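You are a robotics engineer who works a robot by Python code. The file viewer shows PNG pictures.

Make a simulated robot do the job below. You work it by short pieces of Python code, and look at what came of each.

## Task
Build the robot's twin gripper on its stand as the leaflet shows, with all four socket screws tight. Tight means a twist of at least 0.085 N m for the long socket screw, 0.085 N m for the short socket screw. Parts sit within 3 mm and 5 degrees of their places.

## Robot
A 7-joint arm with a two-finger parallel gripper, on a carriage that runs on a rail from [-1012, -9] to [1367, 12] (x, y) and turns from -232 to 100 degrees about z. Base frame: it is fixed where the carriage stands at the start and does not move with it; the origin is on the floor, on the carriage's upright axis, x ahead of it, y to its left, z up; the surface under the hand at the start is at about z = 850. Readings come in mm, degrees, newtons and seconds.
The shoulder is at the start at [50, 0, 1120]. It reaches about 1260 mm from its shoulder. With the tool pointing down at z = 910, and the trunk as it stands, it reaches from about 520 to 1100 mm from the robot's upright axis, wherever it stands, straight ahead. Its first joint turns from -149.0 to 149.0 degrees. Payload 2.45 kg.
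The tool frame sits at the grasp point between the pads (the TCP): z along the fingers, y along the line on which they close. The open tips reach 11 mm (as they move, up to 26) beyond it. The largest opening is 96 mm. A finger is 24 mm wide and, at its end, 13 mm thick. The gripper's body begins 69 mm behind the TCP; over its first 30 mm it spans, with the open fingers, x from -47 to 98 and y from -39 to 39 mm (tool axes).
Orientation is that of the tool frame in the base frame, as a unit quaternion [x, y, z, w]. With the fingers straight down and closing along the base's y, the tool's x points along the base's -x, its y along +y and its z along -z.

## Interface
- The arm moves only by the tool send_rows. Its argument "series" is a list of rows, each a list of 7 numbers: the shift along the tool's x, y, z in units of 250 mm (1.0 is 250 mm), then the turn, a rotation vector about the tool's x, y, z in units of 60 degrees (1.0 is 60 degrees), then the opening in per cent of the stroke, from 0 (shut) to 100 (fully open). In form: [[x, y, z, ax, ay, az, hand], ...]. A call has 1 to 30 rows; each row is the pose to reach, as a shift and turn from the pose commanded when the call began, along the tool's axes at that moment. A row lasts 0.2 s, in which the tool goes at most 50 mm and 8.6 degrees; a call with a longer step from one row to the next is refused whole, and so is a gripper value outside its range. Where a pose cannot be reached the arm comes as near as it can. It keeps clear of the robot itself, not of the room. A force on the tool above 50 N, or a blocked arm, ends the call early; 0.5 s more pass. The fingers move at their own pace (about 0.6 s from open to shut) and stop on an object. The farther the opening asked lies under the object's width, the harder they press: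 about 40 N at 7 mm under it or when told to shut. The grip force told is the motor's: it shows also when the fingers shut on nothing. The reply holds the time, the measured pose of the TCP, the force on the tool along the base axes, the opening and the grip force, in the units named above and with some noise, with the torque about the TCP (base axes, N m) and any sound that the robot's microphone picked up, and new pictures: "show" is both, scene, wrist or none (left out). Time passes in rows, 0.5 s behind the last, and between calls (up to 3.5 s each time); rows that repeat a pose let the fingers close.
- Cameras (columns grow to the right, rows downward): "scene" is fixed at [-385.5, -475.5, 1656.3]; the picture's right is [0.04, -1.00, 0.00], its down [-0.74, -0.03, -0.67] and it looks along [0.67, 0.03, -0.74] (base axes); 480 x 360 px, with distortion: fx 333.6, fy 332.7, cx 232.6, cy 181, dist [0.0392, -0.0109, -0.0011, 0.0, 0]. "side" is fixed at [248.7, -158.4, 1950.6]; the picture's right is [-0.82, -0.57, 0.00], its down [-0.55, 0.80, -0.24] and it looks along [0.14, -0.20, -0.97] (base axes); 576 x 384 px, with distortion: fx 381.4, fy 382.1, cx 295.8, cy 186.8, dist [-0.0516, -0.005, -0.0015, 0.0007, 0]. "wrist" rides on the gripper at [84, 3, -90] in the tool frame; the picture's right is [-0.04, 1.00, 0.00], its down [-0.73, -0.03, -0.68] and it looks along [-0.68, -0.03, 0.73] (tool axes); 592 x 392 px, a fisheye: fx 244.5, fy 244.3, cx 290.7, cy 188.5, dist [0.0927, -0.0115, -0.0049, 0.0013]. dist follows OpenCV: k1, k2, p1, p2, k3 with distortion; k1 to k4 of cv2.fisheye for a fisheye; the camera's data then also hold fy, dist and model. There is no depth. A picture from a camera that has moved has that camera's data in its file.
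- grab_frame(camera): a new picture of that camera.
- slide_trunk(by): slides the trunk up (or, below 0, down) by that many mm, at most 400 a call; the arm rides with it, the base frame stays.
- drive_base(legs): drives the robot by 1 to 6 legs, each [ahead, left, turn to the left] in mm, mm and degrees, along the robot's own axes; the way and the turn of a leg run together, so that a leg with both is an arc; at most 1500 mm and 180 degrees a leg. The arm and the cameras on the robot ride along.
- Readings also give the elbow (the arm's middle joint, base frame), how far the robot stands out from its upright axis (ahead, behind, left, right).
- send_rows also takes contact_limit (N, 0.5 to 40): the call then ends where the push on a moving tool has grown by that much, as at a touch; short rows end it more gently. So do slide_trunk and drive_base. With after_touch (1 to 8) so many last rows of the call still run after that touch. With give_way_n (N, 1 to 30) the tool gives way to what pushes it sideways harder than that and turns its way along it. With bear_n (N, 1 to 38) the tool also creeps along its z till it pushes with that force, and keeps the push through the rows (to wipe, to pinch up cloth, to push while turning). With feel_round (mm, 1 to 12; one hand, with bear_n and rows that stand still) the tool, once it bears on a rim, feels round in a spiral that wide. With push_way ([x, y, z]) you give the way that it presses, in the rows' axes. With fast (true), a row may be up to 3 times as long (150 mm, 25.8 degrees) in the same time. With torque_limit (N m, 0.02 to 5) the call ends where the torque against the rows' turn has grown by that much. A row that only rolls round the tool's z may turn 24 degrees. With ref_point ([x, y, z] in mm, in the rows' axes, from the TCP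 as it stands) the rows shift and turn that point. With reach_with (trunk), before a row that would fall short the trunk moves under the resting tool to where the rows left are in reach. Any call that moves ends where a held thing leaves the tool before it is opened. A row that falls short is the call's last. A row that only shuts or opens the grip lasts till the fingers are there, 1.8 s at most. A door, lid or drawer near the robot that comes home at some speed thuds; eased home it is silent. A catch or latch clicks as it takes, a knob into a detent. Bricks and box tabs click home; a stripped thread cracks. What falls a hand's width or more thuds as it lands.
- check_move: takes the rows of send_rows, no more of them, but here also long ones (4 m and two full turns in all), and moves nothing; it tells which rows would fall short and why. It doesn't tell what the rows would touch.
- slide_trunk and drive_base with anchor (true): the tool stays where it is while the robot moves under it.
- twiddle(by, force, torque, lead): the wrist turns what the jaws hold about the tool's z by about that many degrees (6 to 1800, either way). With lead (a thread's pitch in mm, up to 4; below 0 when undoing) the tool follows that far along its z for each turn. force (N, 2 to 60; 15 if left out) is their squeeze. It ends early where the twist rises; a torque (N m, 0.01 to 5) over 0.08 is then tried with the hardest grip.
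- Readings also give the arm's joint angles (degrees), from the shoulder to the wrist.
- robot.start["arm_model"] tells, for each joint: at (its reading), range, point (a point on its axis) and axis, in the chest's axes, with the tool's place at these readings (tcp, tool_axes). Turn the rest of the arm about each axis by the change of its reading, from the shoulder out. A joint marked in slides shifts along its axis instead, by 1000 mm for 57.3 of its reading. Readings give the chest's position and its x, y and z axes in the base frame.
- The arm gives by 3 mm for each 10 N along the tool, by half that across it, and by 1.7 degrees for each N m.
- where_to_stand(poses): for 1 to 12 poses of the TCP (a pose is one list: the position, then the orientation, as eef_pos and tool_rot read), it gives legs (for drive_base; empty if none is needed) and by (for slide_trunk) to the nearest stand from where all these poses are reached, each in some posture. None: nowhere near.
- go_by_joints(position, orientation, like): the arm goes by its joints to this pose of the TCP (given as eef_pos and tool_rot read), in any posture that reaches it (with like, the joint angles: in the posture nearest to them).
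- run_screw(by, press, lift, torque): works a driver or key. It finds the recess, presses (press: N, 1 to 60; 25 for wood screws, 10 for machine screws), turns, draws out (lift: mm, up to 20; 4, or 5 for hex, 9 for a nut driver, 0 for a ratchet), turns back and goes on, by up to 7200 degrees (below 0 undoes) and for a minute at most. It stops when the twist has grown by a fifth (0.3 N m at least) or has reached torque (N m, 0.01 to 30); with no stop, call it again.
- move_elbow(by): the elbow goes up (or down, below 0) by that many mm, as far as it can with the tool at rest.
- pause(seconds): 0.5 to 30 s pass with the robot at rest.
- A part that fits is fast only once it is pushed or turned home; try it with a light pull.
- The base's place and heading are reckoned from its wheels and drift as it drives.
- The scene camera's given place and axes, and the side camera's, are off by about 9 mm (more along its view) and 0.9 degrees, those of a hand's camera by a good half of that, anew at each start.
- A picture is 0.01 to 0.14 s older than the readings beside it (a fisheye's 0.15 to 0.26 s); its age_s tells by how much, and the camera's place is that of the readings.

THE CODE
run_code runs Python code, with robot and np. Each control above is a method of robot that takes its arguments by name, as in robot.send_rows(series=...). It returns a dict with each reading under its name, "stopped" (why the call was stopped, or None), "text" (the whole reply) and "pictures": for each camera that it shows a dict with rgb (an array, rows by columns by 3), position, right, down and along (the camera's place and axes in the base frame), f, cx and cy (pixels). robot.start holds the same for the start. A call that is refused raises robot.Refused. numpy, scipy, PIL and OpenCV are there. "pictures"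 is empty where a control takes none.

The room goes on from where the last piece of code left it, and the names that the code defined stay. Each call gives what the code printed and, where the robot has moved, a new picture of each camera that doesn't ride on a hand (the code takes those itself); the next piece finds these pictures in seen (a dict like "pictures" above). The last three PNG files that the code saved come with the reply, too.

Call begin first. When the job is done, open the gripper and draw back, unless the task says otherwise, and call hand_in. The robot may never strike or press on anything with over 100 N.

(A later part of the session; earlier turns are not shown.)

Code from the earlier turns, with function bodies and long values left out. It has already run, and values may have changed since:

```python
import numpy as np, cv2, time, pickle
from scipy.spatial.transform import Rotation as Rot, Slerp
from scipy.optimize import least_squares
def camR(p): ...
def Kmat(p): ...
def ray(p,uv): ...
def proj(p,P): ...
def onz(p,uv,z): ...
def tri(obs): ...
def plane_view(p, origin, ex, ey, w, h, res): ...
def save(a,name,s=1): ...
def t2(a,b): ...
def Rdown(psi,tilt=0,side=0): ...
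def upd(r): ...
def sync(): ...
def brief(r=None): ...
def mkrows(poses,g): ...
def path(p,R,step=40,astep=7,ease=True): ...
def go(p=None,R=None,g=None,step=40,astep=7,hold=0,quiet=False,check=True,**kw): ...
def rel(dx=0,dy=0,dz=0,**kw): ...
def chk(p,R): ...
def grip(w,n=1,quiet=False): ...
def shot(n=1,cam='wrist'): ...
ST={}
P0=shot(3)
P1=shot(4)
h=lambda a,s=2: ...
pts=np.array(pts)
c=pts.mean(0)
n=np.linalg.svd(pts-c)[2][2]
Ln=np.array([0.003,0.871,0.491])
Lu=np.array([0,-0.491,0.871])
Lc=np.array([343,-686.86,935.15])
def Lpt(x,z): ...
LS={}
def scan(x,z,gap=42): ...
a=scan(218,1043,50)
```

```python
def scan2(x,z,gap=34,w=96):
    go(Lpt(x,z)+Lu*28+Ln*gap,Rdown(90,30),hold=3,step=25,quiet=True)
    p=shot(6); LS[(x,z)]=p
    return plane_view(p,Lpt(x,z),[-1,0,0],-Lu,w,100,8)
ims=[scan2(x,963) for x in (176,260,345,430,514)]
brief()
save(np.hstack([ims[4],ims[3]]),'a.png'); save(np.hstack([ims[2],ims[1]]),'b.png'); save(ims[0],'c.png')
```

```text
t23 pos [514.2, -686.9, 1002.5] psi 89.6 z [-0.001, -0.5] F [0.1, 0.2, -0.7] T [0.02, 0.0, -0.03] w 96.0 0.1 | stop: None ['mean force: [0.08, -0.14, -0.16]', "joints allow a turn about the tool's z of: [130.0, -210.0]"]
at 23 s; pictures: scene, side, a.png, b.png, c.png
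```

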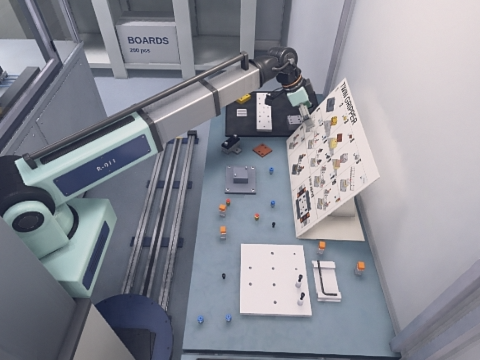

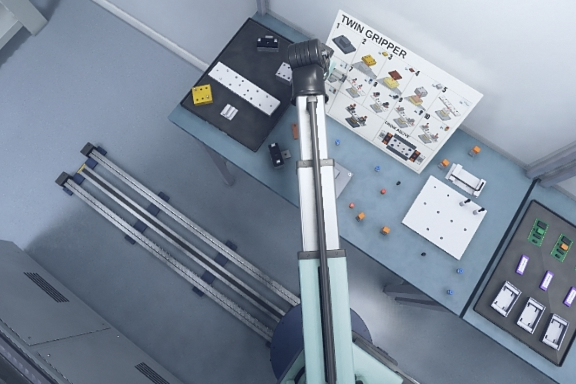

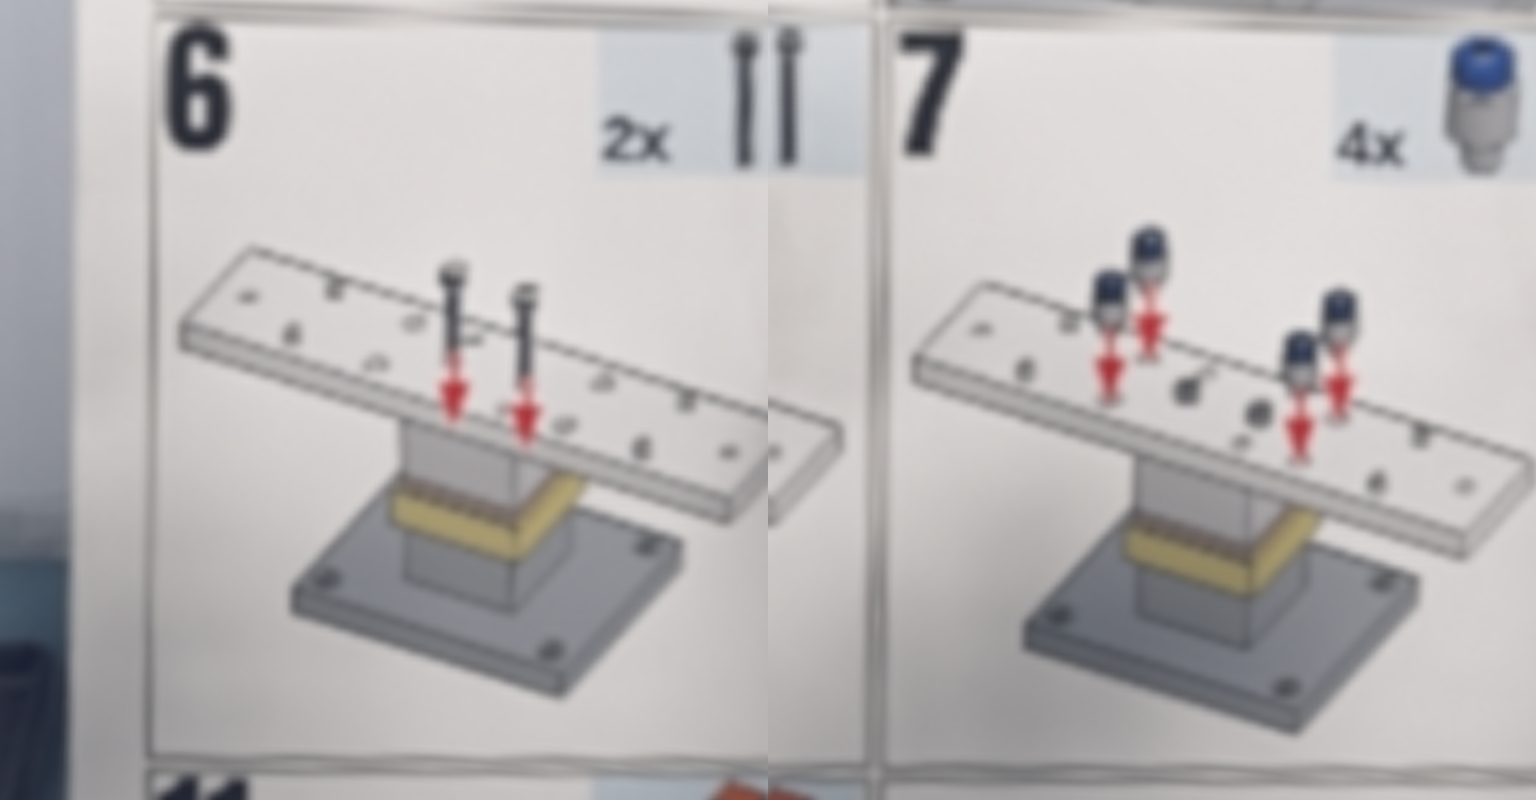

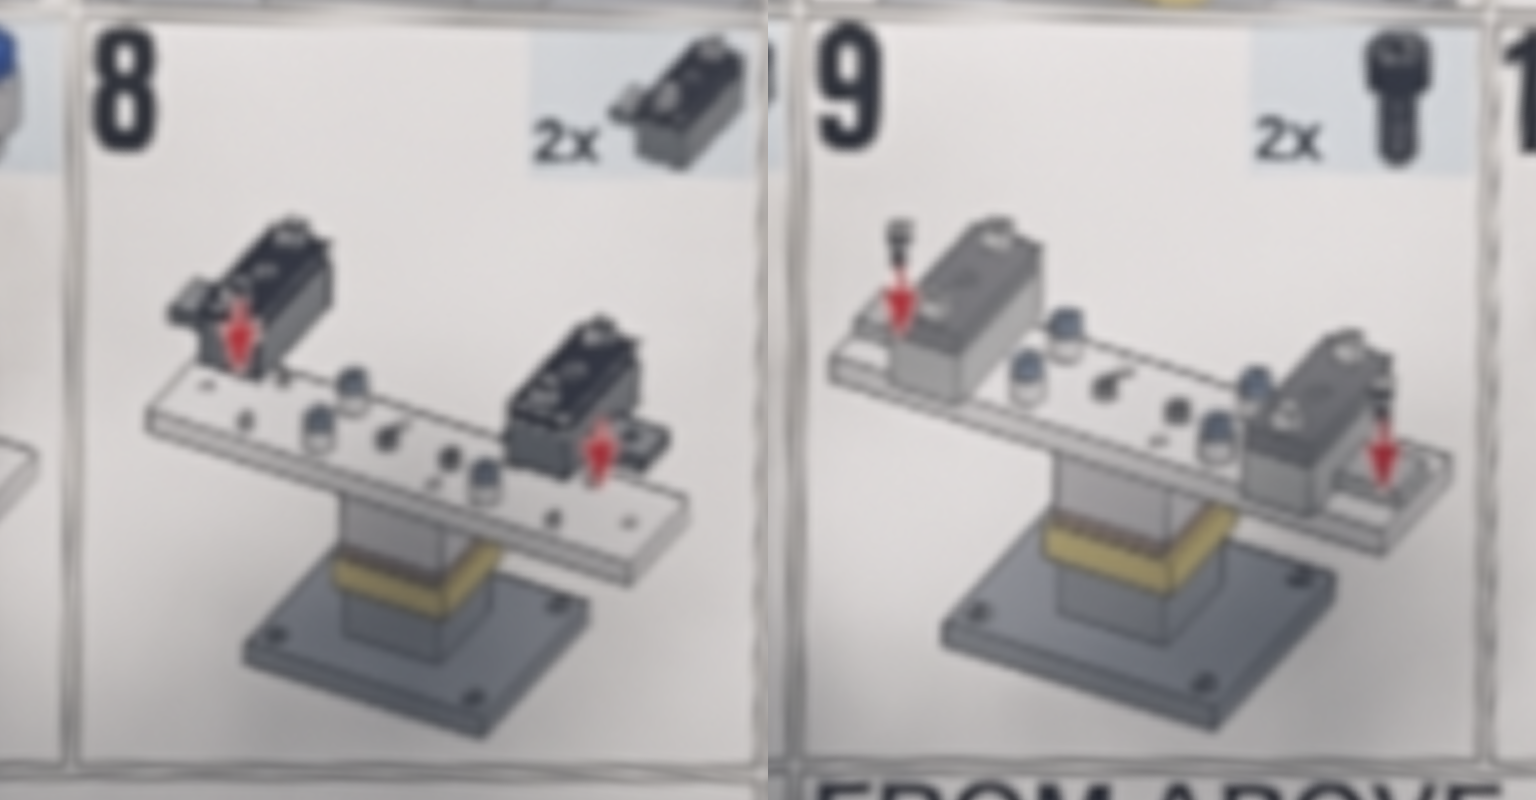

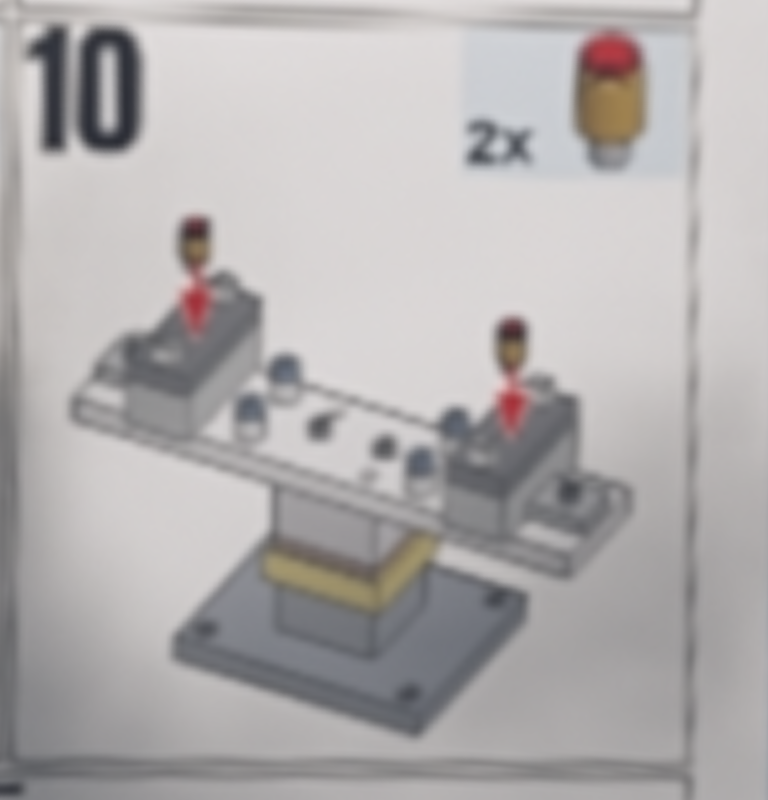

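```python
ims=[scan2(514,885,34,96),scan2(387,885,34,170),scan2(218,885,34,176)]
brief()
for a,n in zip(ims,'abc'): save(a,n+'.png')
```

```text
t30 pos [217.4, -645.2, 924.8] psi 89.8 z [0.002, -0.5] F [-0.5, 0.1, -0.9] T [0.02, -0.03, 0.0] w 96.0 0.0 | stop: None ['mean force: [-0.2, 0.15, 0.08]', "joints allow a turn about the tool's z of: [150.0, -190.0]"]
at 30 s; pictures: scene, side, a.png, b.png, c.png
```

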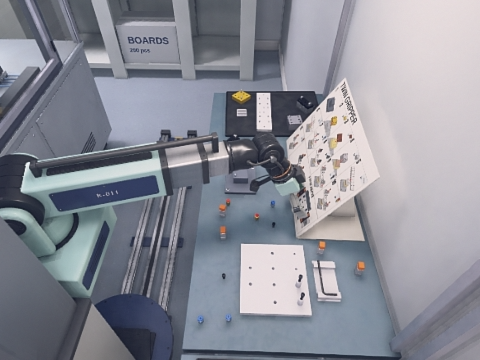

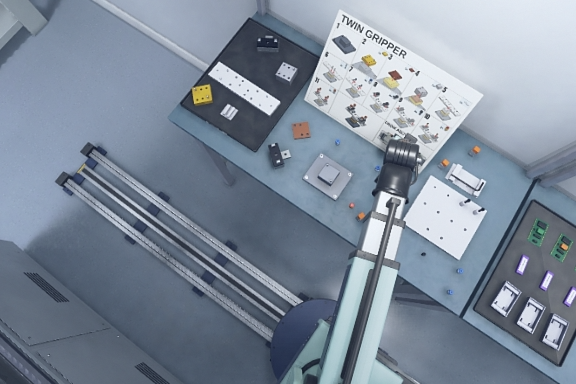

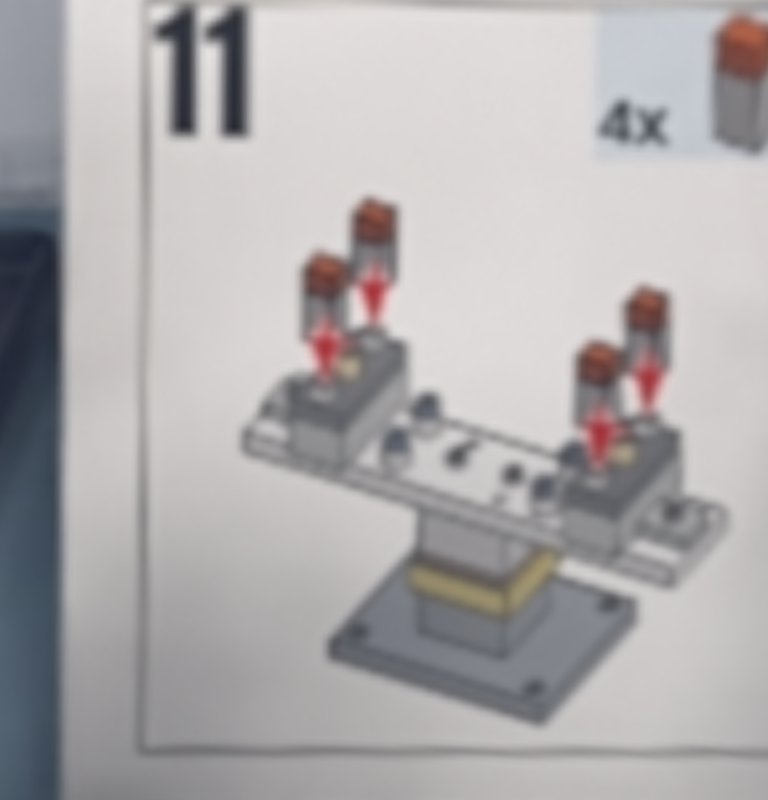

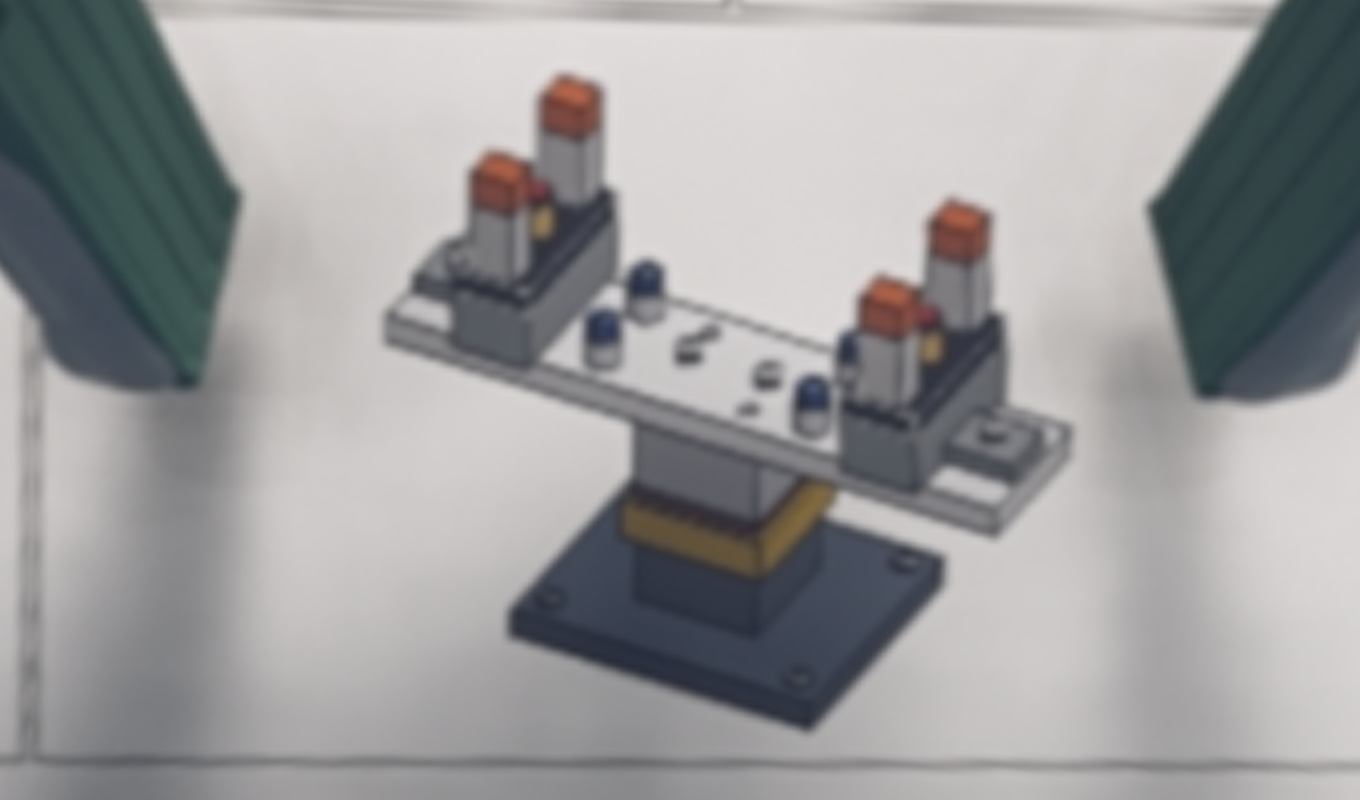

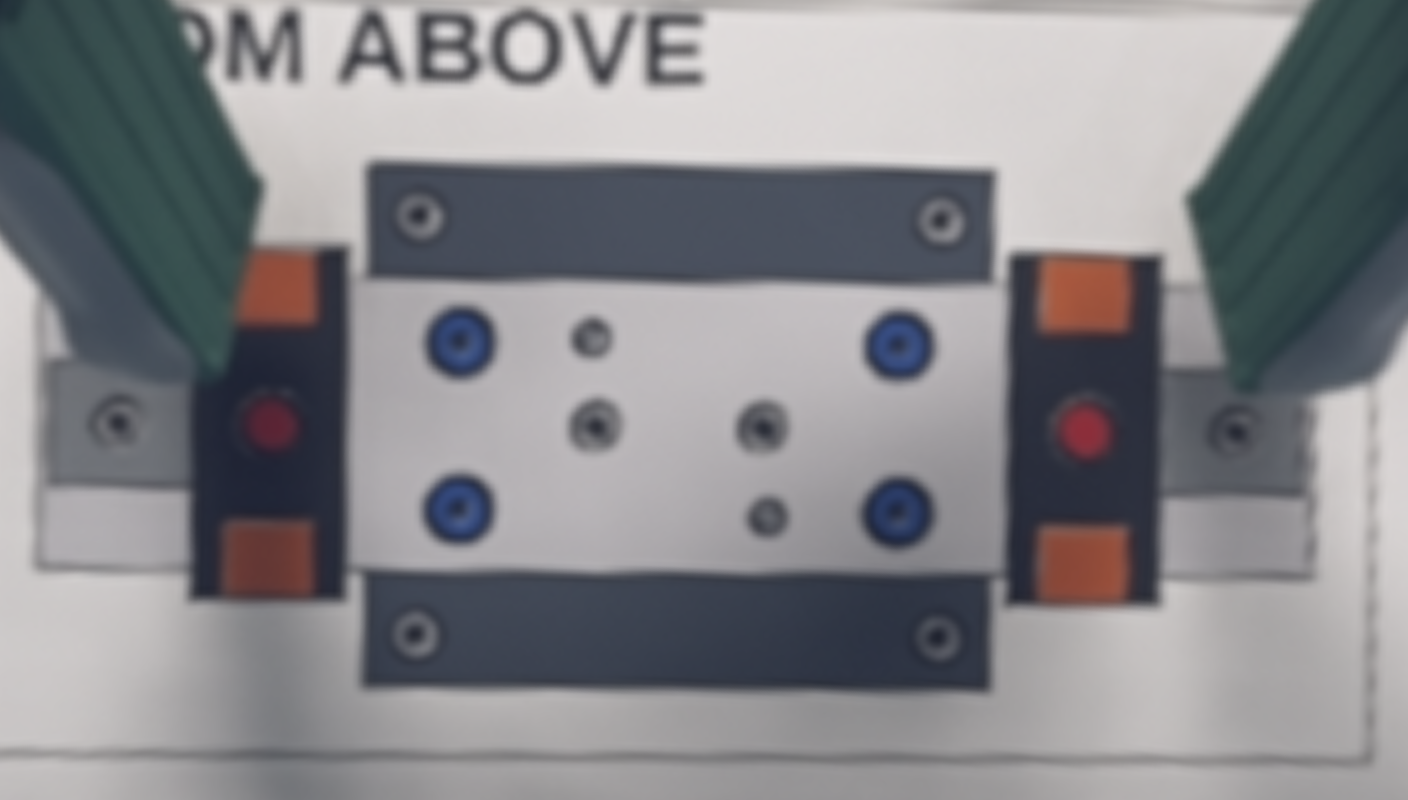

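```python
go([300,-560,1010],Rdown(90,15),quiet=True)
go([345,-480,980],Rdown(90,0),hold=2)
for i in range(6):
    r=upd(robot.pause(seconds=0.5)); p=shot()
    print(r['eef_pos'],r['tool_rot'],r['joint angles'],p['position'],p['along']*100,ST['mR'].inv().apply(p['position']-ST['mp']))
p=shot(4); save(p['rgb'],'w.png',2)
```

```text
t33 pos [343.8, -479.7, 979.5] psi 90.0 z [-0.004, 0.001] F [-0.5, -0.6, -0.3] T [0.0, 0.0, 0.01] w 96.0 0.0 | stop: None ['mean force: [0.19, 0.43, -0.32]', "joints allow a turn about the tool's z of: [140.0, -200.0]"]
[343.8, -479.8, 979.5] [0.707, 0.707, -0.001, -0.002] [58.5, 97.8, 4.0, 2.2, -0.1, -98.0, 31.5] [ 346.9 -396.5 1069.8] [ -2.93 -67.68 -73.56] [ 83.43   2.72 -90.19]
[343.8, -479.8, 979.6] [0.707, 0.707, 0.0, -0.002] [58.5, 97.8, 4.0, 2.2, -0.1, -98.0, 31.5] [ 346.9 -396.5 1069.9] [ -2.93 -67.7  -73.55] [ 83.56   2.84 -90.07]
[343.7, -479.8, 979.6] [0.707, 0.707, 0.0, -0.002] [58.5, 97.8, 4.0, 2.2, -0.1, -98.0, 31.5] [ 346.9 -396.5 1069.8] [ -2.93 -67.7  -73.54] [ 83.55   2.95 -89.97]
[343.7, -479.8, 979.6] [0.707, 0.707, 0.0, -0.002] [58.5, 97.8, 4.0, 2.2, -0.1, -98.0, 31.5] [ 346.9 -396.5 1069.9] [ -2.93 -67.7  -73.54] [ 83.56   2.94 -90.07]
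[343.7, -479.8, 979.6] [0.707, 0.707, 0.0, -0.002] [58.5, 97.8, 4.0, 2.2, -0.1, -98.0, 31.5] [ 346.9 -396.5 1069.8] [ -2.93 -67.7  -73.54] [ 83.55   2.95 -89.97]
[343.7, -479.8, 979.6] [0.707, 0.707, 0.0, -0.002] [58.5, 97.8, 4.0, 2.2, -0.1, -98.0, 31.5] [ 346.9 -396.5 1069.9] [ -2.93 -67.7  -73.54] [ 83.56   2.94 -90.07]
at 36 s; pictures: scene, side, w.png
```

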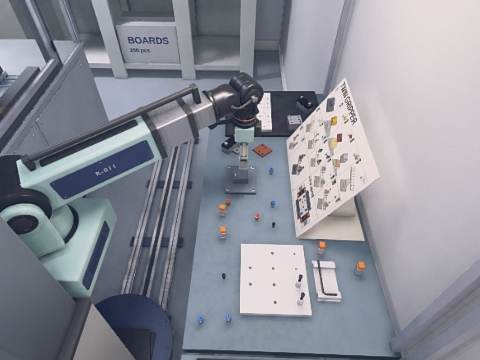

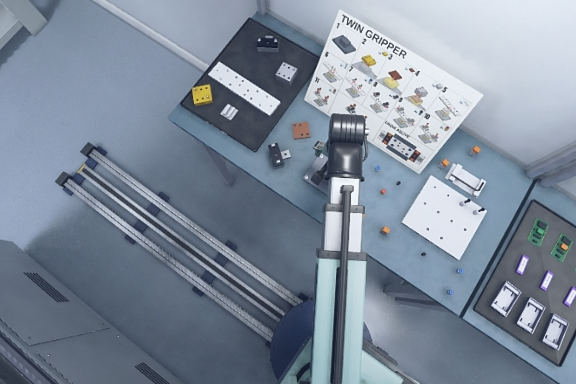

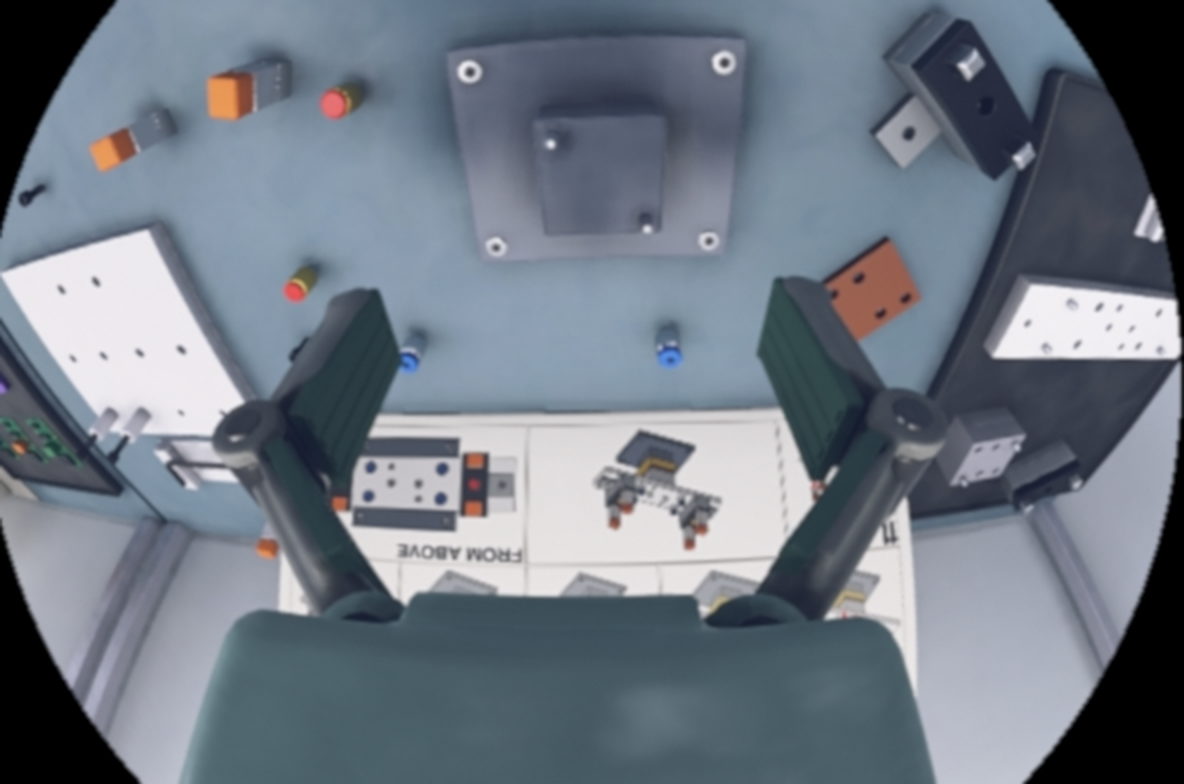

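```python
CAL=[]
def look(p,R,n=4,**k):
    go(p,R,hold=2,quiet=True,**k); upd(robot.pause(seconds=0.5)); return shot(n)
C0=np.array([347,-473,0.])
def xdir(psi): return np.array([np.cos(np.radians(psi)),np.sin(np.radians(psi)),0])
for psi,z,off in [(90,940,15),(45,960,20),(0,940,15),(0,1000,40),(135,960,20),(180,940,15),(180,1000,45),(225,960,15),(270,940,15),(270,1000,30)]:
    q=C0+xdir(psi)*off+[0,0,z]
    t=chk(q,Rdown(psi))
    if 'every' not in t: print(psi,t); continue
    CAL.append(look(q,Rdown(psi))); print(psi,ST['mp']-ST['p'],np.degrees((ST['R'].inv()*ST['mR']).as_rotvec()))
ims=[c['rgb'][:260,100:490] for c in CAL]
while len(ims)%4: ims.append(ims[0]*0)
save(np.vstack([np.hstack(ims[i:i+4]) for i in range(0,len(ims),4)]),'a.png')
```

```text
90 [-0.9 -1.   0.7] [0.16 0.16 0.  ]
45 [-0.44 -0.14 -0.7 ] [ 0.21  0.09 -0.13]
0 [-0.5 -1.3 -1.3] [ 0.   -0.11 -0.11]
0 [-0.9 -1.1  0. ] [ 0.   -0.11 -0.11]
135 [-0.26 -1.24  0.  ] [-0.36  0.03  0.28]
180 [-0.2 -1.5 -0.5] [-0.11 -0.11  0.23]
180 [-0.1 -2.   0. ] [-0.11 -0.11  0.23]
225 [ 0.11 -1.19 -1.1 ] [-0.04  0.11  0.08]
270 [ 0.  -1.1 -1.5] [-0.16  0.16  0.08]
270 [-1.1  0.6 -1.8] [-0.16  0.16  0.08]
at 63 s; pictures: scene, side, a.png
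```

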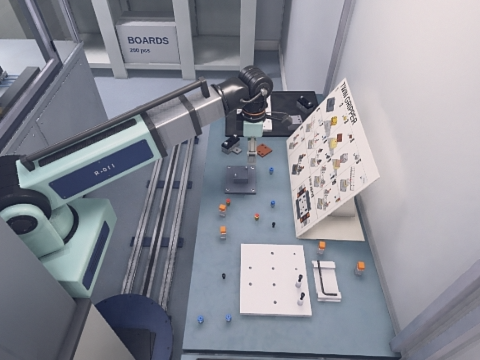

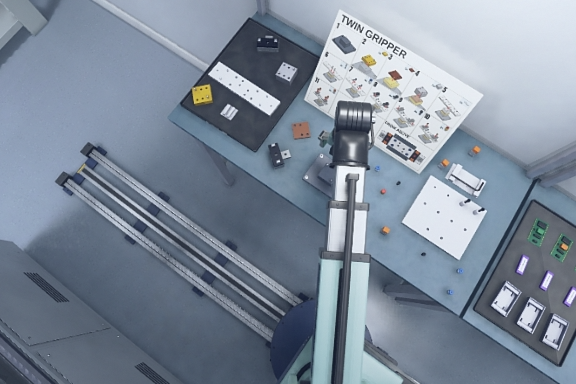

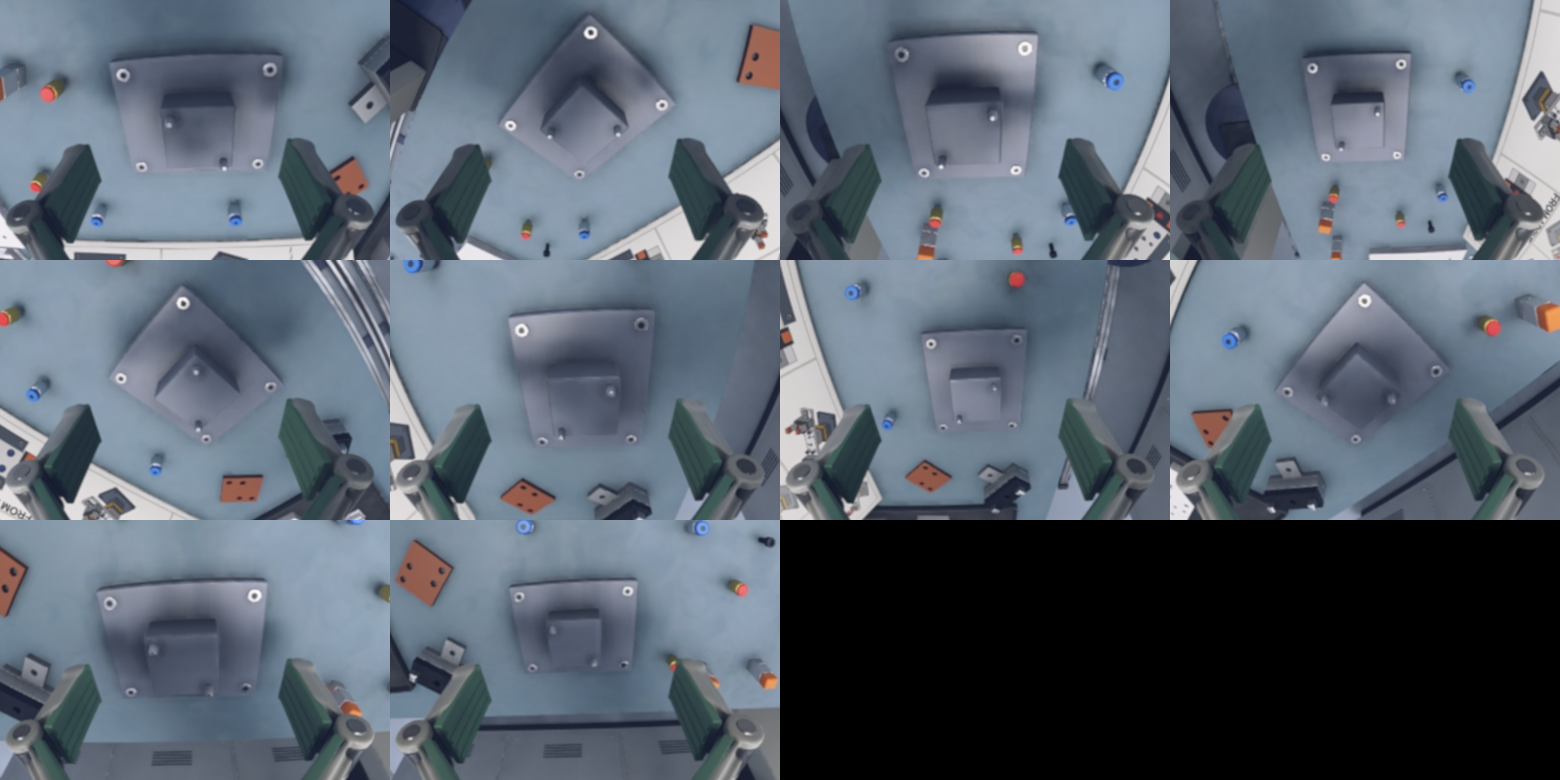

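```python
lib3=r'''
def orth(M):
    U,_,Vt=np.linalg.svd(M); return U@Vt
def toolpose(p):
    if 'raw' in p: pos,Rc=p['raw']
    else: pos,Rc=np.array(p['position']),orth(camR(p))
    Rt=Rc@RM0.T; return pos-Rt@TM0,Rt
def fix(p,x=None):
    x=HE if x is None else x
    q=dict(p)
    if 'raw' not in q: q['raw']=(np.array(p['position']),orth(camR(p)))
    tp,Rt=toolpose(q); Rc=Rt@RM0@Rot.from_rotvec(np.radians(x[3:6])).as_matrix()
    q['position']=tp+Rt@(TM0+x[:3]); q['right'],q['down'],q['along']=Rc.T
    if len(x)>6:
        q['f']=244.5*(1+x[6]/100); q['fy']=244.3*(1+x[6]/100); q['cx']=290.7+x[7]; q['cy']=188.5+x[8]
    q['tp']=tp; q['Rt']=Rt
    return q
def top(p,c,w,h=None,res=8):
    return plane_view(p,c,[1,0,0],[0,-1,0],w,h or w,res)
def blob(p,X,r,search=5,dark=True,res=8):
    X=np.array(X,float); w=2*(search+2*r+1)
    a=top(p,X,w,res=res).mean(2).astype(np.float32)
    g=cv2.GaussianBlur(a,(0,0),r*res*0.5)-cv2.GaussianBlur(a,(0,0),r*res*0.9)
    if dark: g=-g
    n=a.shape[0]; yy,xx=np.mgrid[:n,:n]; g2=np.where(np.hypot(xx+.5-n/2,yy+.5-n/2)<search*res,g,-1e9)
    j,i=np.unravel_index(np.argmax(g2),g.shape)
    di=(g[j,i-1]-g[j,i+1])/(2*(g[j,i-1]-2*g[j,i]+g[j,i+1])); dj=(g[j-1,i]-g[j+1,i])/(2*(g[j-1,i]-2*g[j,i]+g[j+1,i]))
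    if abs(di)>1 or abs(dj)>1: di=dj=0
    Y=X+[(i+di+.5-n/2)/res,-(j+dj+.5-n/2)/res,0]
    return Y,proj(p,Y)[0],g[j,i]
def tile(ims,n):
    ims=list(ims)
    while len(ims)%n: ims.append(ims[0]*0)
    return np.vstack([np.hstack(ims[i:i+n]) for i in range(0,len(ims),n)])
'''
open('lib3.py','w').write(lib3); exec(lib3)
RM0=orth(np.mean([c['tR'].as_matrix().T@camR(c) for c in CAL],0)); TM0=np.mean([c['tR'].inv().apply(c['position']-c['tp']) for c in CAL],0)
print(RM0,TM0)
HE=np.zeros(6)
c0=CAL[0]; c8=CAL[8]
u0=[(223,75),(370,70),(358,163),(241,167)]; u8=[(346,168),(231,172),(210,83),(354,76)]
SC=[tri([(c0,a),(c8,b)])[0] for a,b in zip(u0,u8)]; print(np.array(SC))
ims=[]
for X in SC:
    ims+= [top(c,X,20,res=7) for c in CAL]
save(tile(ims,10),'a.png')
```

```text
[[-0.04 -0.73 -0.68]
 [ 1.   -0.03 -0.03]
 [-0.   -0.68  0.73]] [ 84.3    3.33 -88.47]
[[ 294.69 -426.93  843.08]
 [ 406.88 -427.12  842.9 ]
 [ 407.47 -516.46  842.8 ]
 [ 295.5  -516.38  843.17]]
at 63 s; pictures: a.png
```

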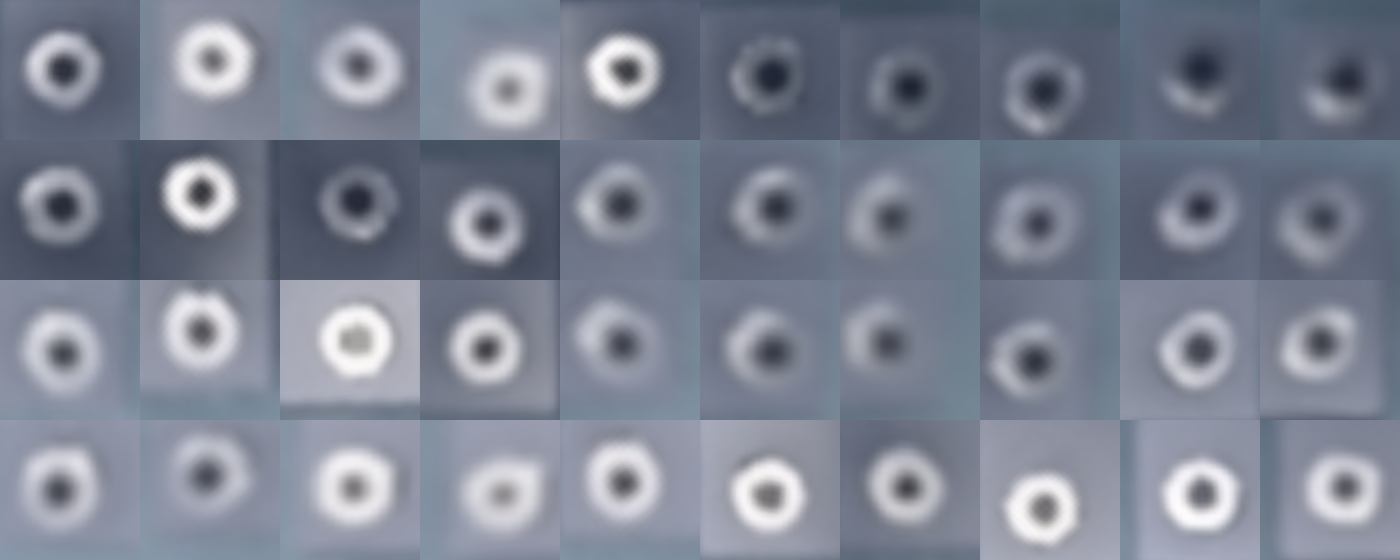

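```python
for c in CAL: print(c['tR'].inv().apply(c['position']-c['tp']), np.degrees(Rot.from_matrix(c['tR'].as_matrix().T@orth(camR(c))@RM0.T).as_rotvec()), 'cam-based minus cmd',toolpose(c)[0]-c['cp'], 'read-cmd',c['tp']-c['cp'],c['j'])
OBS=[(i,k,blob(c,X,1.7)[1]) for i,c in enumerate(CAL) for k,X in enumerate(SC)]
def resid(x,mode):
    P=x[6:].reshape(-1,3); cs=[]
    for c in CAL:
        q=dict(c)
        if mode=='read': q['raw']=(c['tp']+c['tR'].apply(TM0),c['tR'].as_matrix()@RM0)
        if mode=='cmd': q['raw']=(c['cp']+c['cR'].apply(TM0),c['cR'].as_matrix()@RM0)
        cs.append(fix(q,x[:6]))
    return np.r_[np.concatenate([proj(cs[i],P[k])[0]-uv for i,k,uv in OBS]),x[2]*0.02]
for mode in ('cam','read','cmd'):
    s=least_squares(resid,np.r_[np.zeros(6),np.ravel(SC)],args=(mode,))
    print(mode,s.x[:6],np.sqrt(np.mean(s.fun**2))); print(s.x[6:].reshape(-1,3)); print(s.fun[:-1].reshape(10,8))
```

```text
[ 83.75   2.15 -88.17] [ 0.04 -0.03  0.15] cam-based minus cmd [-2.36 -1.59  0.45] read-cmd [-0.9 -1.   0.7] [57.1, 93.9, 3.4, 1.6, -0.1, -94.0, 32.9]
[ 82.58   1.85 -88.28] [ 0.01 -0.07  0.13] cam-based minus cmd [-2.93 -0.23 -0.78] read-cmd [-0.44 -0.14 -0.7 ] [56.0, 95.7, 3.7, 1.9, -0.1, -95.9, 79.1]
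[ 82.32   3.56 -88.66] [-0.06  0.04 -0.02] cam-based minus cmd [-2.41 -1.66 -1.17] read-cmd [-0.5 -1.3 -1.3] [56.7, 93.6, 4.0, 2.3, -0.1, -93.7, 123.1]
[ 83.21   5.67 -87.87] [ 0.01  0.11 -0.  ] cam-based minus cmd [-1.81 -3.42 -0.76] read-cmd [-0.9 -1.1  0. ] [54.7, 99.3, 4.6, 2.9, -0.1, -99.4, 125.2]
[ 85.4    2.61 -88.15] [-0.   -0.05 -0.03] cam-based minus cmd [-1.45 -0.99 -0.25] read-cmd [-0.26 -1.24  0.  ] [58.5, 95.9, 3.1, 1.6, 0.3, -96.0, -13.2]
[ 85.04   3.64 -88.86] [ 0.06  0.02 -0.14] cam-based minus cmd [-0.96 -1.08 -0.13] read-cmd [-0.2 -1.5 -0.5] [59.4, 93.8, 3.4, 1.9, 0.2, -93.8, -59.3]
[ 86.83   1.93 -87.27] [-0.05 -0.01 -0.16] cam-based minus cmd [-2.61 -3.08 -1.19] read-cmd [-0.1 -2.   0. ] [62.2, 100.1, 3.2, 1.8, 0.2, -100.2, -62.1]
[ 86.51   4.12 -88.64] [0.08 0.04 0.  ] cam-based minus cmd [-1.97 -2.32 -0.98] read-cmd [ 0.11 -1.19 -1.1 ] [59.4, 95.6, 3.7, 2.3, -0.1, -95.6, -104.3]
[ 83.96   3.53 -89.45] [-0.01  0.    0.03] cam-based minus cmd [-0.18 -0.76 -0.52] read-cmd [ 0.  -1.1 -1.5] [58.7, 93.6, 3.9, 2.6, -0.2, -93.6, -148.6]
[ 83.36   4.24 -89.35] [-0.07 -0.04  0.03] cam-based minus cmd [-2.06  1.59 -0.87] read-cmd [-1.1  0.6 -1.8] [59.5, 99.3, 4.4, 3.1, -0.2, -99.4, -149.4]
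cam [ -8.88   4.29 -18.57   0.05  -1.29   0.84] 0.7517064329848699
[[ 299.98 -429.91  876.22]
 [ 402.99 -431.97  876.28]
 [ 401.22 -514.17  876.71]
 [ 298.58 -512.1   876.49]]
[[ 0.07 -0.41  0.06 -0.45 -0.13 -0.81  0.38 -0.63]
 [ 0.94  0.02  1.62  0.11  1.08  0.46  0.98 -0.2 ]
 [-0.12  0.26 -0.67  0.75 -0.24  0.11 -0.6   0.13]
 [-1.25  0.22 -1.64  0.24 -1.3   0.28 -1.13  0.11]
 [-0.6   0.24 -0.55  0.18 -0.44  0.02 -0.25  0.41]
 [-0.76 -0.85 -0.94 -0.81 -0.68 -0.5  -0.8  -0.62]
 [ 1.37  0.64  0.77  0.71  0.58  0.94  0.74  0.75]
 [-0.47  1.44 -0.15  0.61 -0.    1.39  0.06  1.77]
 [ 0.31 -0.4   0.56 -0.55  0.73 -0.3   1.05 -0.52]
 [ 0.73 -0.94 -0.   -0.79 -0.27 -1.42  0.94 -1.47]]
read [-12.73   1.55 -26.     0.63  -0.09  -0.82] 0.41641912029746364
[[ 300.87 -432.38  886.57]
 [ 401.69 -430.58  886.26]
 [ 402.78 -511.08  886.64]
 [ 302.4  -512.72  886.85]]
[[ 0.51 -0.67 -0.04 -0.65 -0.24 -0.64  0.3  -0.52]
 [ 0.36  0.51  0.45  0.82 -0.29  1.09  0.06  0.66]
 [ 0.35  0.64 -0.04  0.49  0.04  0.02  0.02  0.74]
 [ 0.37 -0.61  0.41 -0.69 -0.01 -0.39  0.18 -0.57]
 [ 0.11 -0.19  0.12 -0.37  0.21 -0.25  0.59 -0.13]
 [ 0.05 -0.53  0.29 -0.11  0.33  0.13  0.17 -0.16]
 [-0.61 -0.33 -0.23 -0.23 -0.17 -0.09 -0.37  0.01]
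 [-0.5  -0.12 -0.26 -0.24 -0.21 -0.22 -0.27 -0.22]
 [-0.58  0.89 -0.77  0.39 -0.63  0.13 -0.22  0.01]
 [ 0.33  0.63 -0.08  0.48 -0.07  0.03  0.35  0.25]]
cmd [-10.56   1.13  -0.     0.1   -0.29   0.13] 0.5923734934942745
[[ 301.57 -430.23  860.88]
 [ 403.18 -429.99  860.89]
 [ 403.07 -511.02  861.24]
 [ 301.89 -511.15  861.22]]
[[-0.85 -0.15  0.24 -0.44 -0.39 -0.57 -0.42  0.14]
 [-0.86  0.02 -0.68 -0.49 -1.02 -0.45 -0.62 -0.48]
 [ 1.13  0.44  0.49  0.91  0.6   0.11  0.45  0.02]
 [ 0.51 -0.12  0.19 -0.15  0.32 -0.2   0.45 -0.47]
 [ 1.4  -0.13  0.97  0.43  0.55 -0.04  0.97 -0.14]
 [ 0.45  0.26 -0.07  0.22  0.1   0.5   0.29  0.3 ]
 [-0.79 -0.13 -0.87  0.02 -0.94  0.18 -1.    0.08]
 [-0.92 -0.39 -0.61 -0.72 -0.57 -0.1  -0.34 -0.13]
 [-0.88 -0.27 -0.72 -0.37 -0.66 -0.05 -0.18 -0.22]
 [ 0.94  0.44  0.91  0.49  1.08  0.66  1.4   0.98]]
at 63 s; pictures: none, as the robot has not moved
```

```python
C1=np.array([352,-471,862.])
for psi,tl,sd,d in [(270,-25,0,90),(180,-30,0,80),(180,20,0,90),(180,0,25,90),(180,0,-25,90),(90,-30,0,80),(90,0,25,90),(90,0,-25,90),(0,-30,0,80),(0,20,0,90),(45,-15,15,130)]:
    R=Rdown(psi,tl,sd); q=C1+R.apply([15,0,-d])
    t=chk(q,R)
    if 'every' not in t: print(psi,tl,sd,t); continue
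    CAL.append(look(q,R)); print(psi,q,ST['mp']-ST['p'],np.degrees((ST['R'].inv()*ST['mR']).as_rotvec()))
ims=[c['rgb'][:260,100:490] for c in CAL[10:]]
save(tile(ims,4),'a.png')
```

```text
270 [ 352.   -446.56  949.91] [ 0.6  -1.64 -0.61] [ 0.13 -0.09 -0.22]
180 [ 379.01 -471.    938.78] [-1.01 -0.6   0.22] [0.08 0.13 0.14]
180 [ 307.12 -471.    941.44] [ 0.08 -1.4  -0.64] [ 0.23  0.08 -0.04]
180 0 25 would fall short: row 1 (row 1: joint 3, 4 at its end (1 is at the shoulder); short by 21.0 mm and 14.0 degrees; the last pose is in reach with the trunk moved by -150.0 mm; with reach_with the robot looks for a place from which the rows are in reach)
180 [ 337.   -509.04  943.57] [-1.    0.14 -1.27] [ 0.04  0.14 -0.09]
90 -30 0 would fall short: row 1 (row 1: joint 6 at its end (1 is at the shoulder); short by 8.0 mm and 41.0 degrees; the last pose is in reach with the trunk moved by 50.0 mm; with reach_with the robot looks for a place from which the rows are in reach)
90 [ 390.04 -456.    943.57] [ 0.16 -1.   -0.57] [-0.09  0.13  0.22]
90 [ 313.96 -456.    943.57] [-0.66 -1.6   0.23] [-0.16  0.16  0.04]
0 [ 324.99 -471.    938.78] [-0.99 -0.7  -0.08] [ 0.25 -0.09 -0.05]
0 [ 396.88 -471.    941.44] [-0.58 -1.6  -0.44] [-0.23  0.08  0.04]
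45 [ 363.06 -507.53  987.17] [-0.36 -1.07 -1.57] [ 0.05 -0.11 -0.02]
at 92 s; pictures: scene, side, a.png
```

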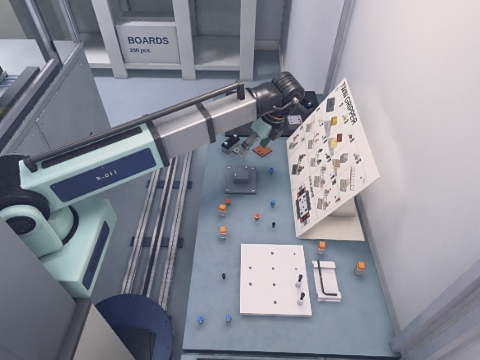

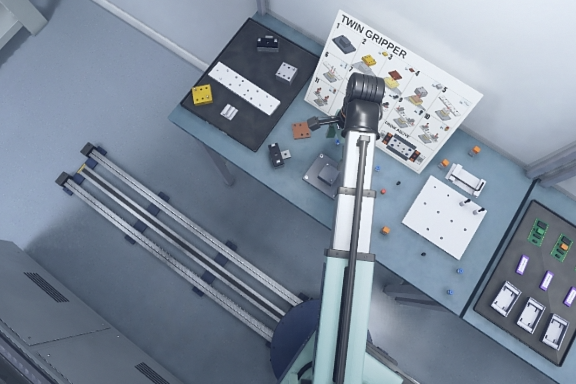

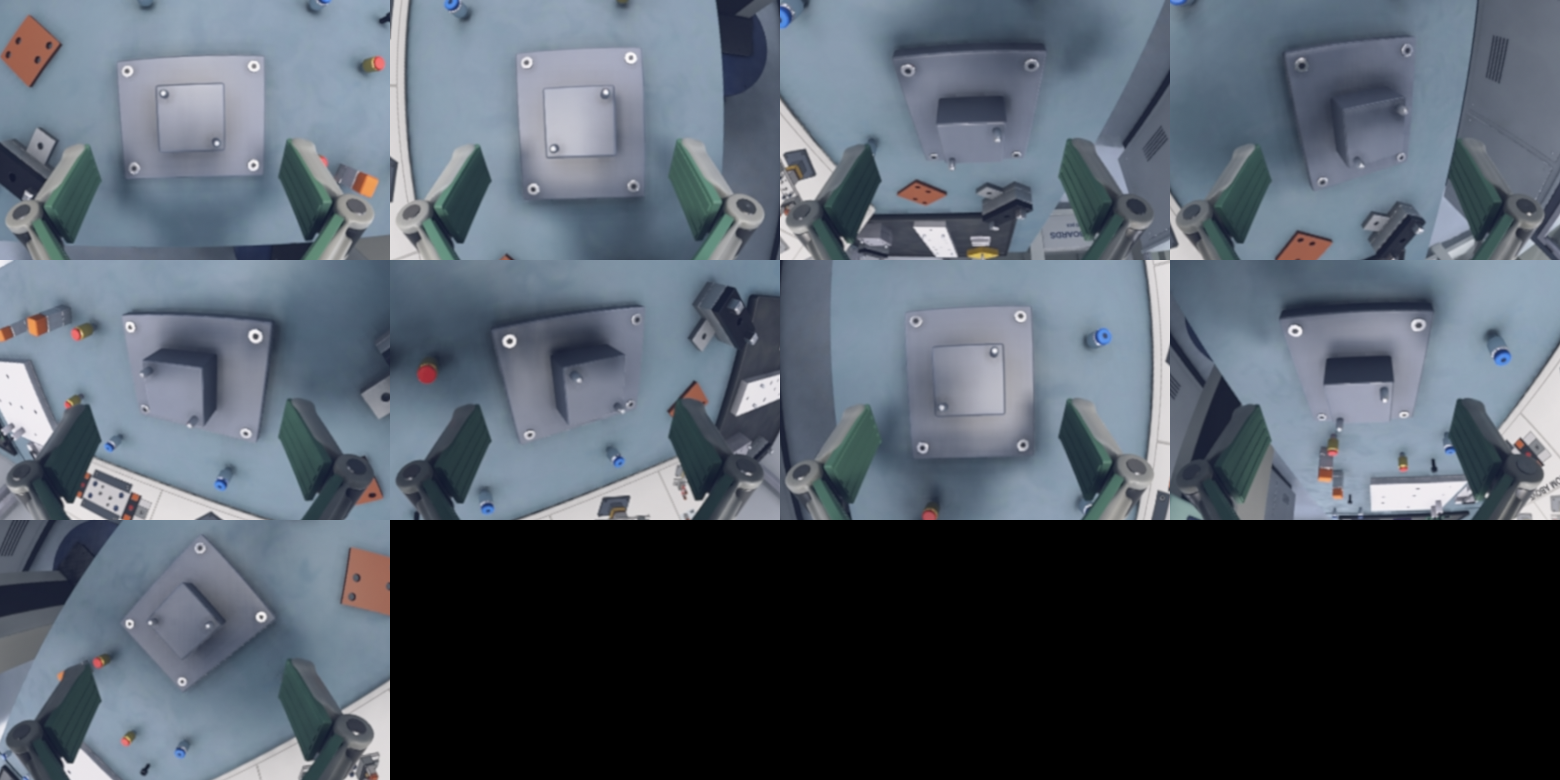

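```python
s=least_squares(resid,np.r_[np.zeros(6),np.ravel(SC)],args=('cmd',)) if False else None
HE=np.array([-10.56,1.13,0,0.1,-0.29,0.13]); SC=np.array([[301.57,-430.23,860.88],[403.18,-429.99,860.89],[403.07,-511.02,861.24],[301.89,-511.15,861.22]])
def asread(c):
    q=dict(c); q['raw']=(c['tp']+c['tR'].apply(TM0),c['tR'].as_matrix()@RM0); return q
OBS=[]; ims=[]
for i,c in enumerate(CAL):
    for k,X in enumerate(SC):
        q=fix(asread(c)); Y,uv,g=blob(q,X,1.7,search=4.5); OBS.append((i,k,uv)); ims.append(top(q,Y,14,res=6))
save(tile(ims,16),'a.png')
N=len(CAL)
def res2(x,sp=0.6,sr=0.08):
    he=x[:9]; P=x[9:21].reshape(-1,3); e=x[21:].reshape(N,6); cs=[]
    for c,d in zip(CAL,e):
        Rt=orth(camR(c))@RM0.T; Rt=Rot.from_rotvec(np.radians(d[3:])).as_matrix()@Rt
        q=dict(c); q['raw']=(c['tp']+d[:3]+Rt@TM0,Rt@RM0); cs.append(fix(q,he))
    return np.r_[np.concatenate([proj(cs[i],P[k])[0]-uv for i,k,uv in OBS])/0.15,(e[:,:3]/sp).ravel(),(e[:,3:]/sr).ravel(),he[6]/0.5,he[7:9]/1.5]
s=least_squares(res2,np.r_[HE,0,0,0,SC.ravel(),np.zeros(N*6)],loss='soft_l1',f_scale=2)
cov=np.linalg.inv(s.jac.T@s.jac)
print(s.x[:9],np.sqrt(np.diag(cov))[:9]); print(s.x[9:21].reshape(-1,3)); print('px rms',np.sqrt(np.mean(s.fun[:len(OBS)*2]**2))*.15)
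e=s.x[21:].reshape(N,6)
for c,d in zip(CAL,e): print(d,'cmd-read',c['cp']-c['tp'],'cam-read',toolpose(c)[0]-c['tp'])
```

```text
[-12.17   2.1   -2.39   0.63  -0.37  -0.5    0.13  -0.08  -1.  ] [0.75 0.39 1.52 0.23 0.19 0.14 0.3  0.82 1.18]
[[ 301.23 -432.09  864.18]
 [ 401.56 -431.11  864.05]
 [ 402.27 -511.35  864.14]
 [ 302.05 -512.22  864.22]]
px rms 0.07192035638626688
[ 0.14  0.14 -0.51  0.02  0.02  0.07] cmd-read [ 0.9  1.  -0.7] cam-read [-1.46 -0.59 -0.25]
[-0.45 -0.63 -0.13 -0.02 -0.   -0.02] cmd-read [0.44 0.14 0.7 ] cam-read [-2.49 -0.09 -0.08]
[-0.58  0.05  0.58  0.    0.02  0.04] cmd-read [0.5 1.3 1.3] cam-read [-1.91 -0.36  0.13]
[-0.06 -0.32 -0.81 -0.02 -0.01  0.02] cmd-read [0.9 1.1 0. ] cam-read [-0.91 -2.32 -0.76]
[-0.06  0.1  -0.47  0.01  0.    0.02] cmd-read [0.26 1.24 0.  ] cam-read [-1.19  0.25 -0.25]
[-0.29  0.24  0.28  0.   -0.03 -0.02] cmd-read [0.2 1.5 0.5] cam-read [-0.76  0.42  0.37]
[-0.29 -0.32 -0.37 -0.01  0.03 -0.03] cmd-read [0.1 2.  0. ] cam-read [-2.51 -1.08 -1.19]
[-0.05  0.   -0.04 -0.    0.01 -0.06] cmd-read [-0.11  1.19  1.1 ] cam-read [-2.08 -1.13  0.12]
[ 0.32 -0.01  1.12  0.04  0.01 -0.06] cmd-read [0.  1.1 1.5] cam-read [-0.18  0.34  0.98]
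[-0.15 -0.25  1.18  0.01  0.01 -0.  ] cmd-read [ 1.1 -0.6  1.8] cam-read [-0.96  0.99  0.93]
[-0.2   0.74  0.47  0.02  0.    0.02] cmd-read [-0.6   1.64  0.61] cam-read [-1.52  1.68  0.82]
[ 0.4  -0.25 -0.03  0.01 -0.   -0.01] cmd-read [ 1.01  0.6  -0.22] cam-read [-0.72 -0.63  0.47]
[-0.03 -0.35 -0.23 -0.04  0.01  0.06] cmd-read [-0.08  1.4   0.64] cam-read [-2.95 -0.4  -1.02]
[ 0.53  0.04  0.33 -0.03 -0.    0.01] cmd-read [ 1.   -0.14  1.27] cam-read [-1.2  -1.87  0.29]
[-0.16  0.41 -0.56  0.01 -0.05 -0.02] cmd-read [-0.16  1.    0.57] cam-read [-1.27  0.31 -0.81]
[ 0.3  -0.09 -0.15 -0.   -0.   -0.03] cmd-read [ 0.66  1.6  -0.23] cam-read [-1.55  1.2   0.18]
[ 0.35 -0.59 -0.27 -0.02 -0.02  0.03] cmd-read [0.99 0.7  0.08] cam-read [-2.25 -0.83 -0.28]
[ 0.18  0.56 -0.35  0.02 -0.02 -0.02] cmd-read [0.58 1.6  0.44] cam-read [-0.86  0.73  0.27]
[ 0.07  0.61  0.44  0.01  0.02 -0.02] cmd-read [0.36 1.07 1.57] cam-read [-2.13 -0.38  0.73]
at 92 s; pictures: a.png
```

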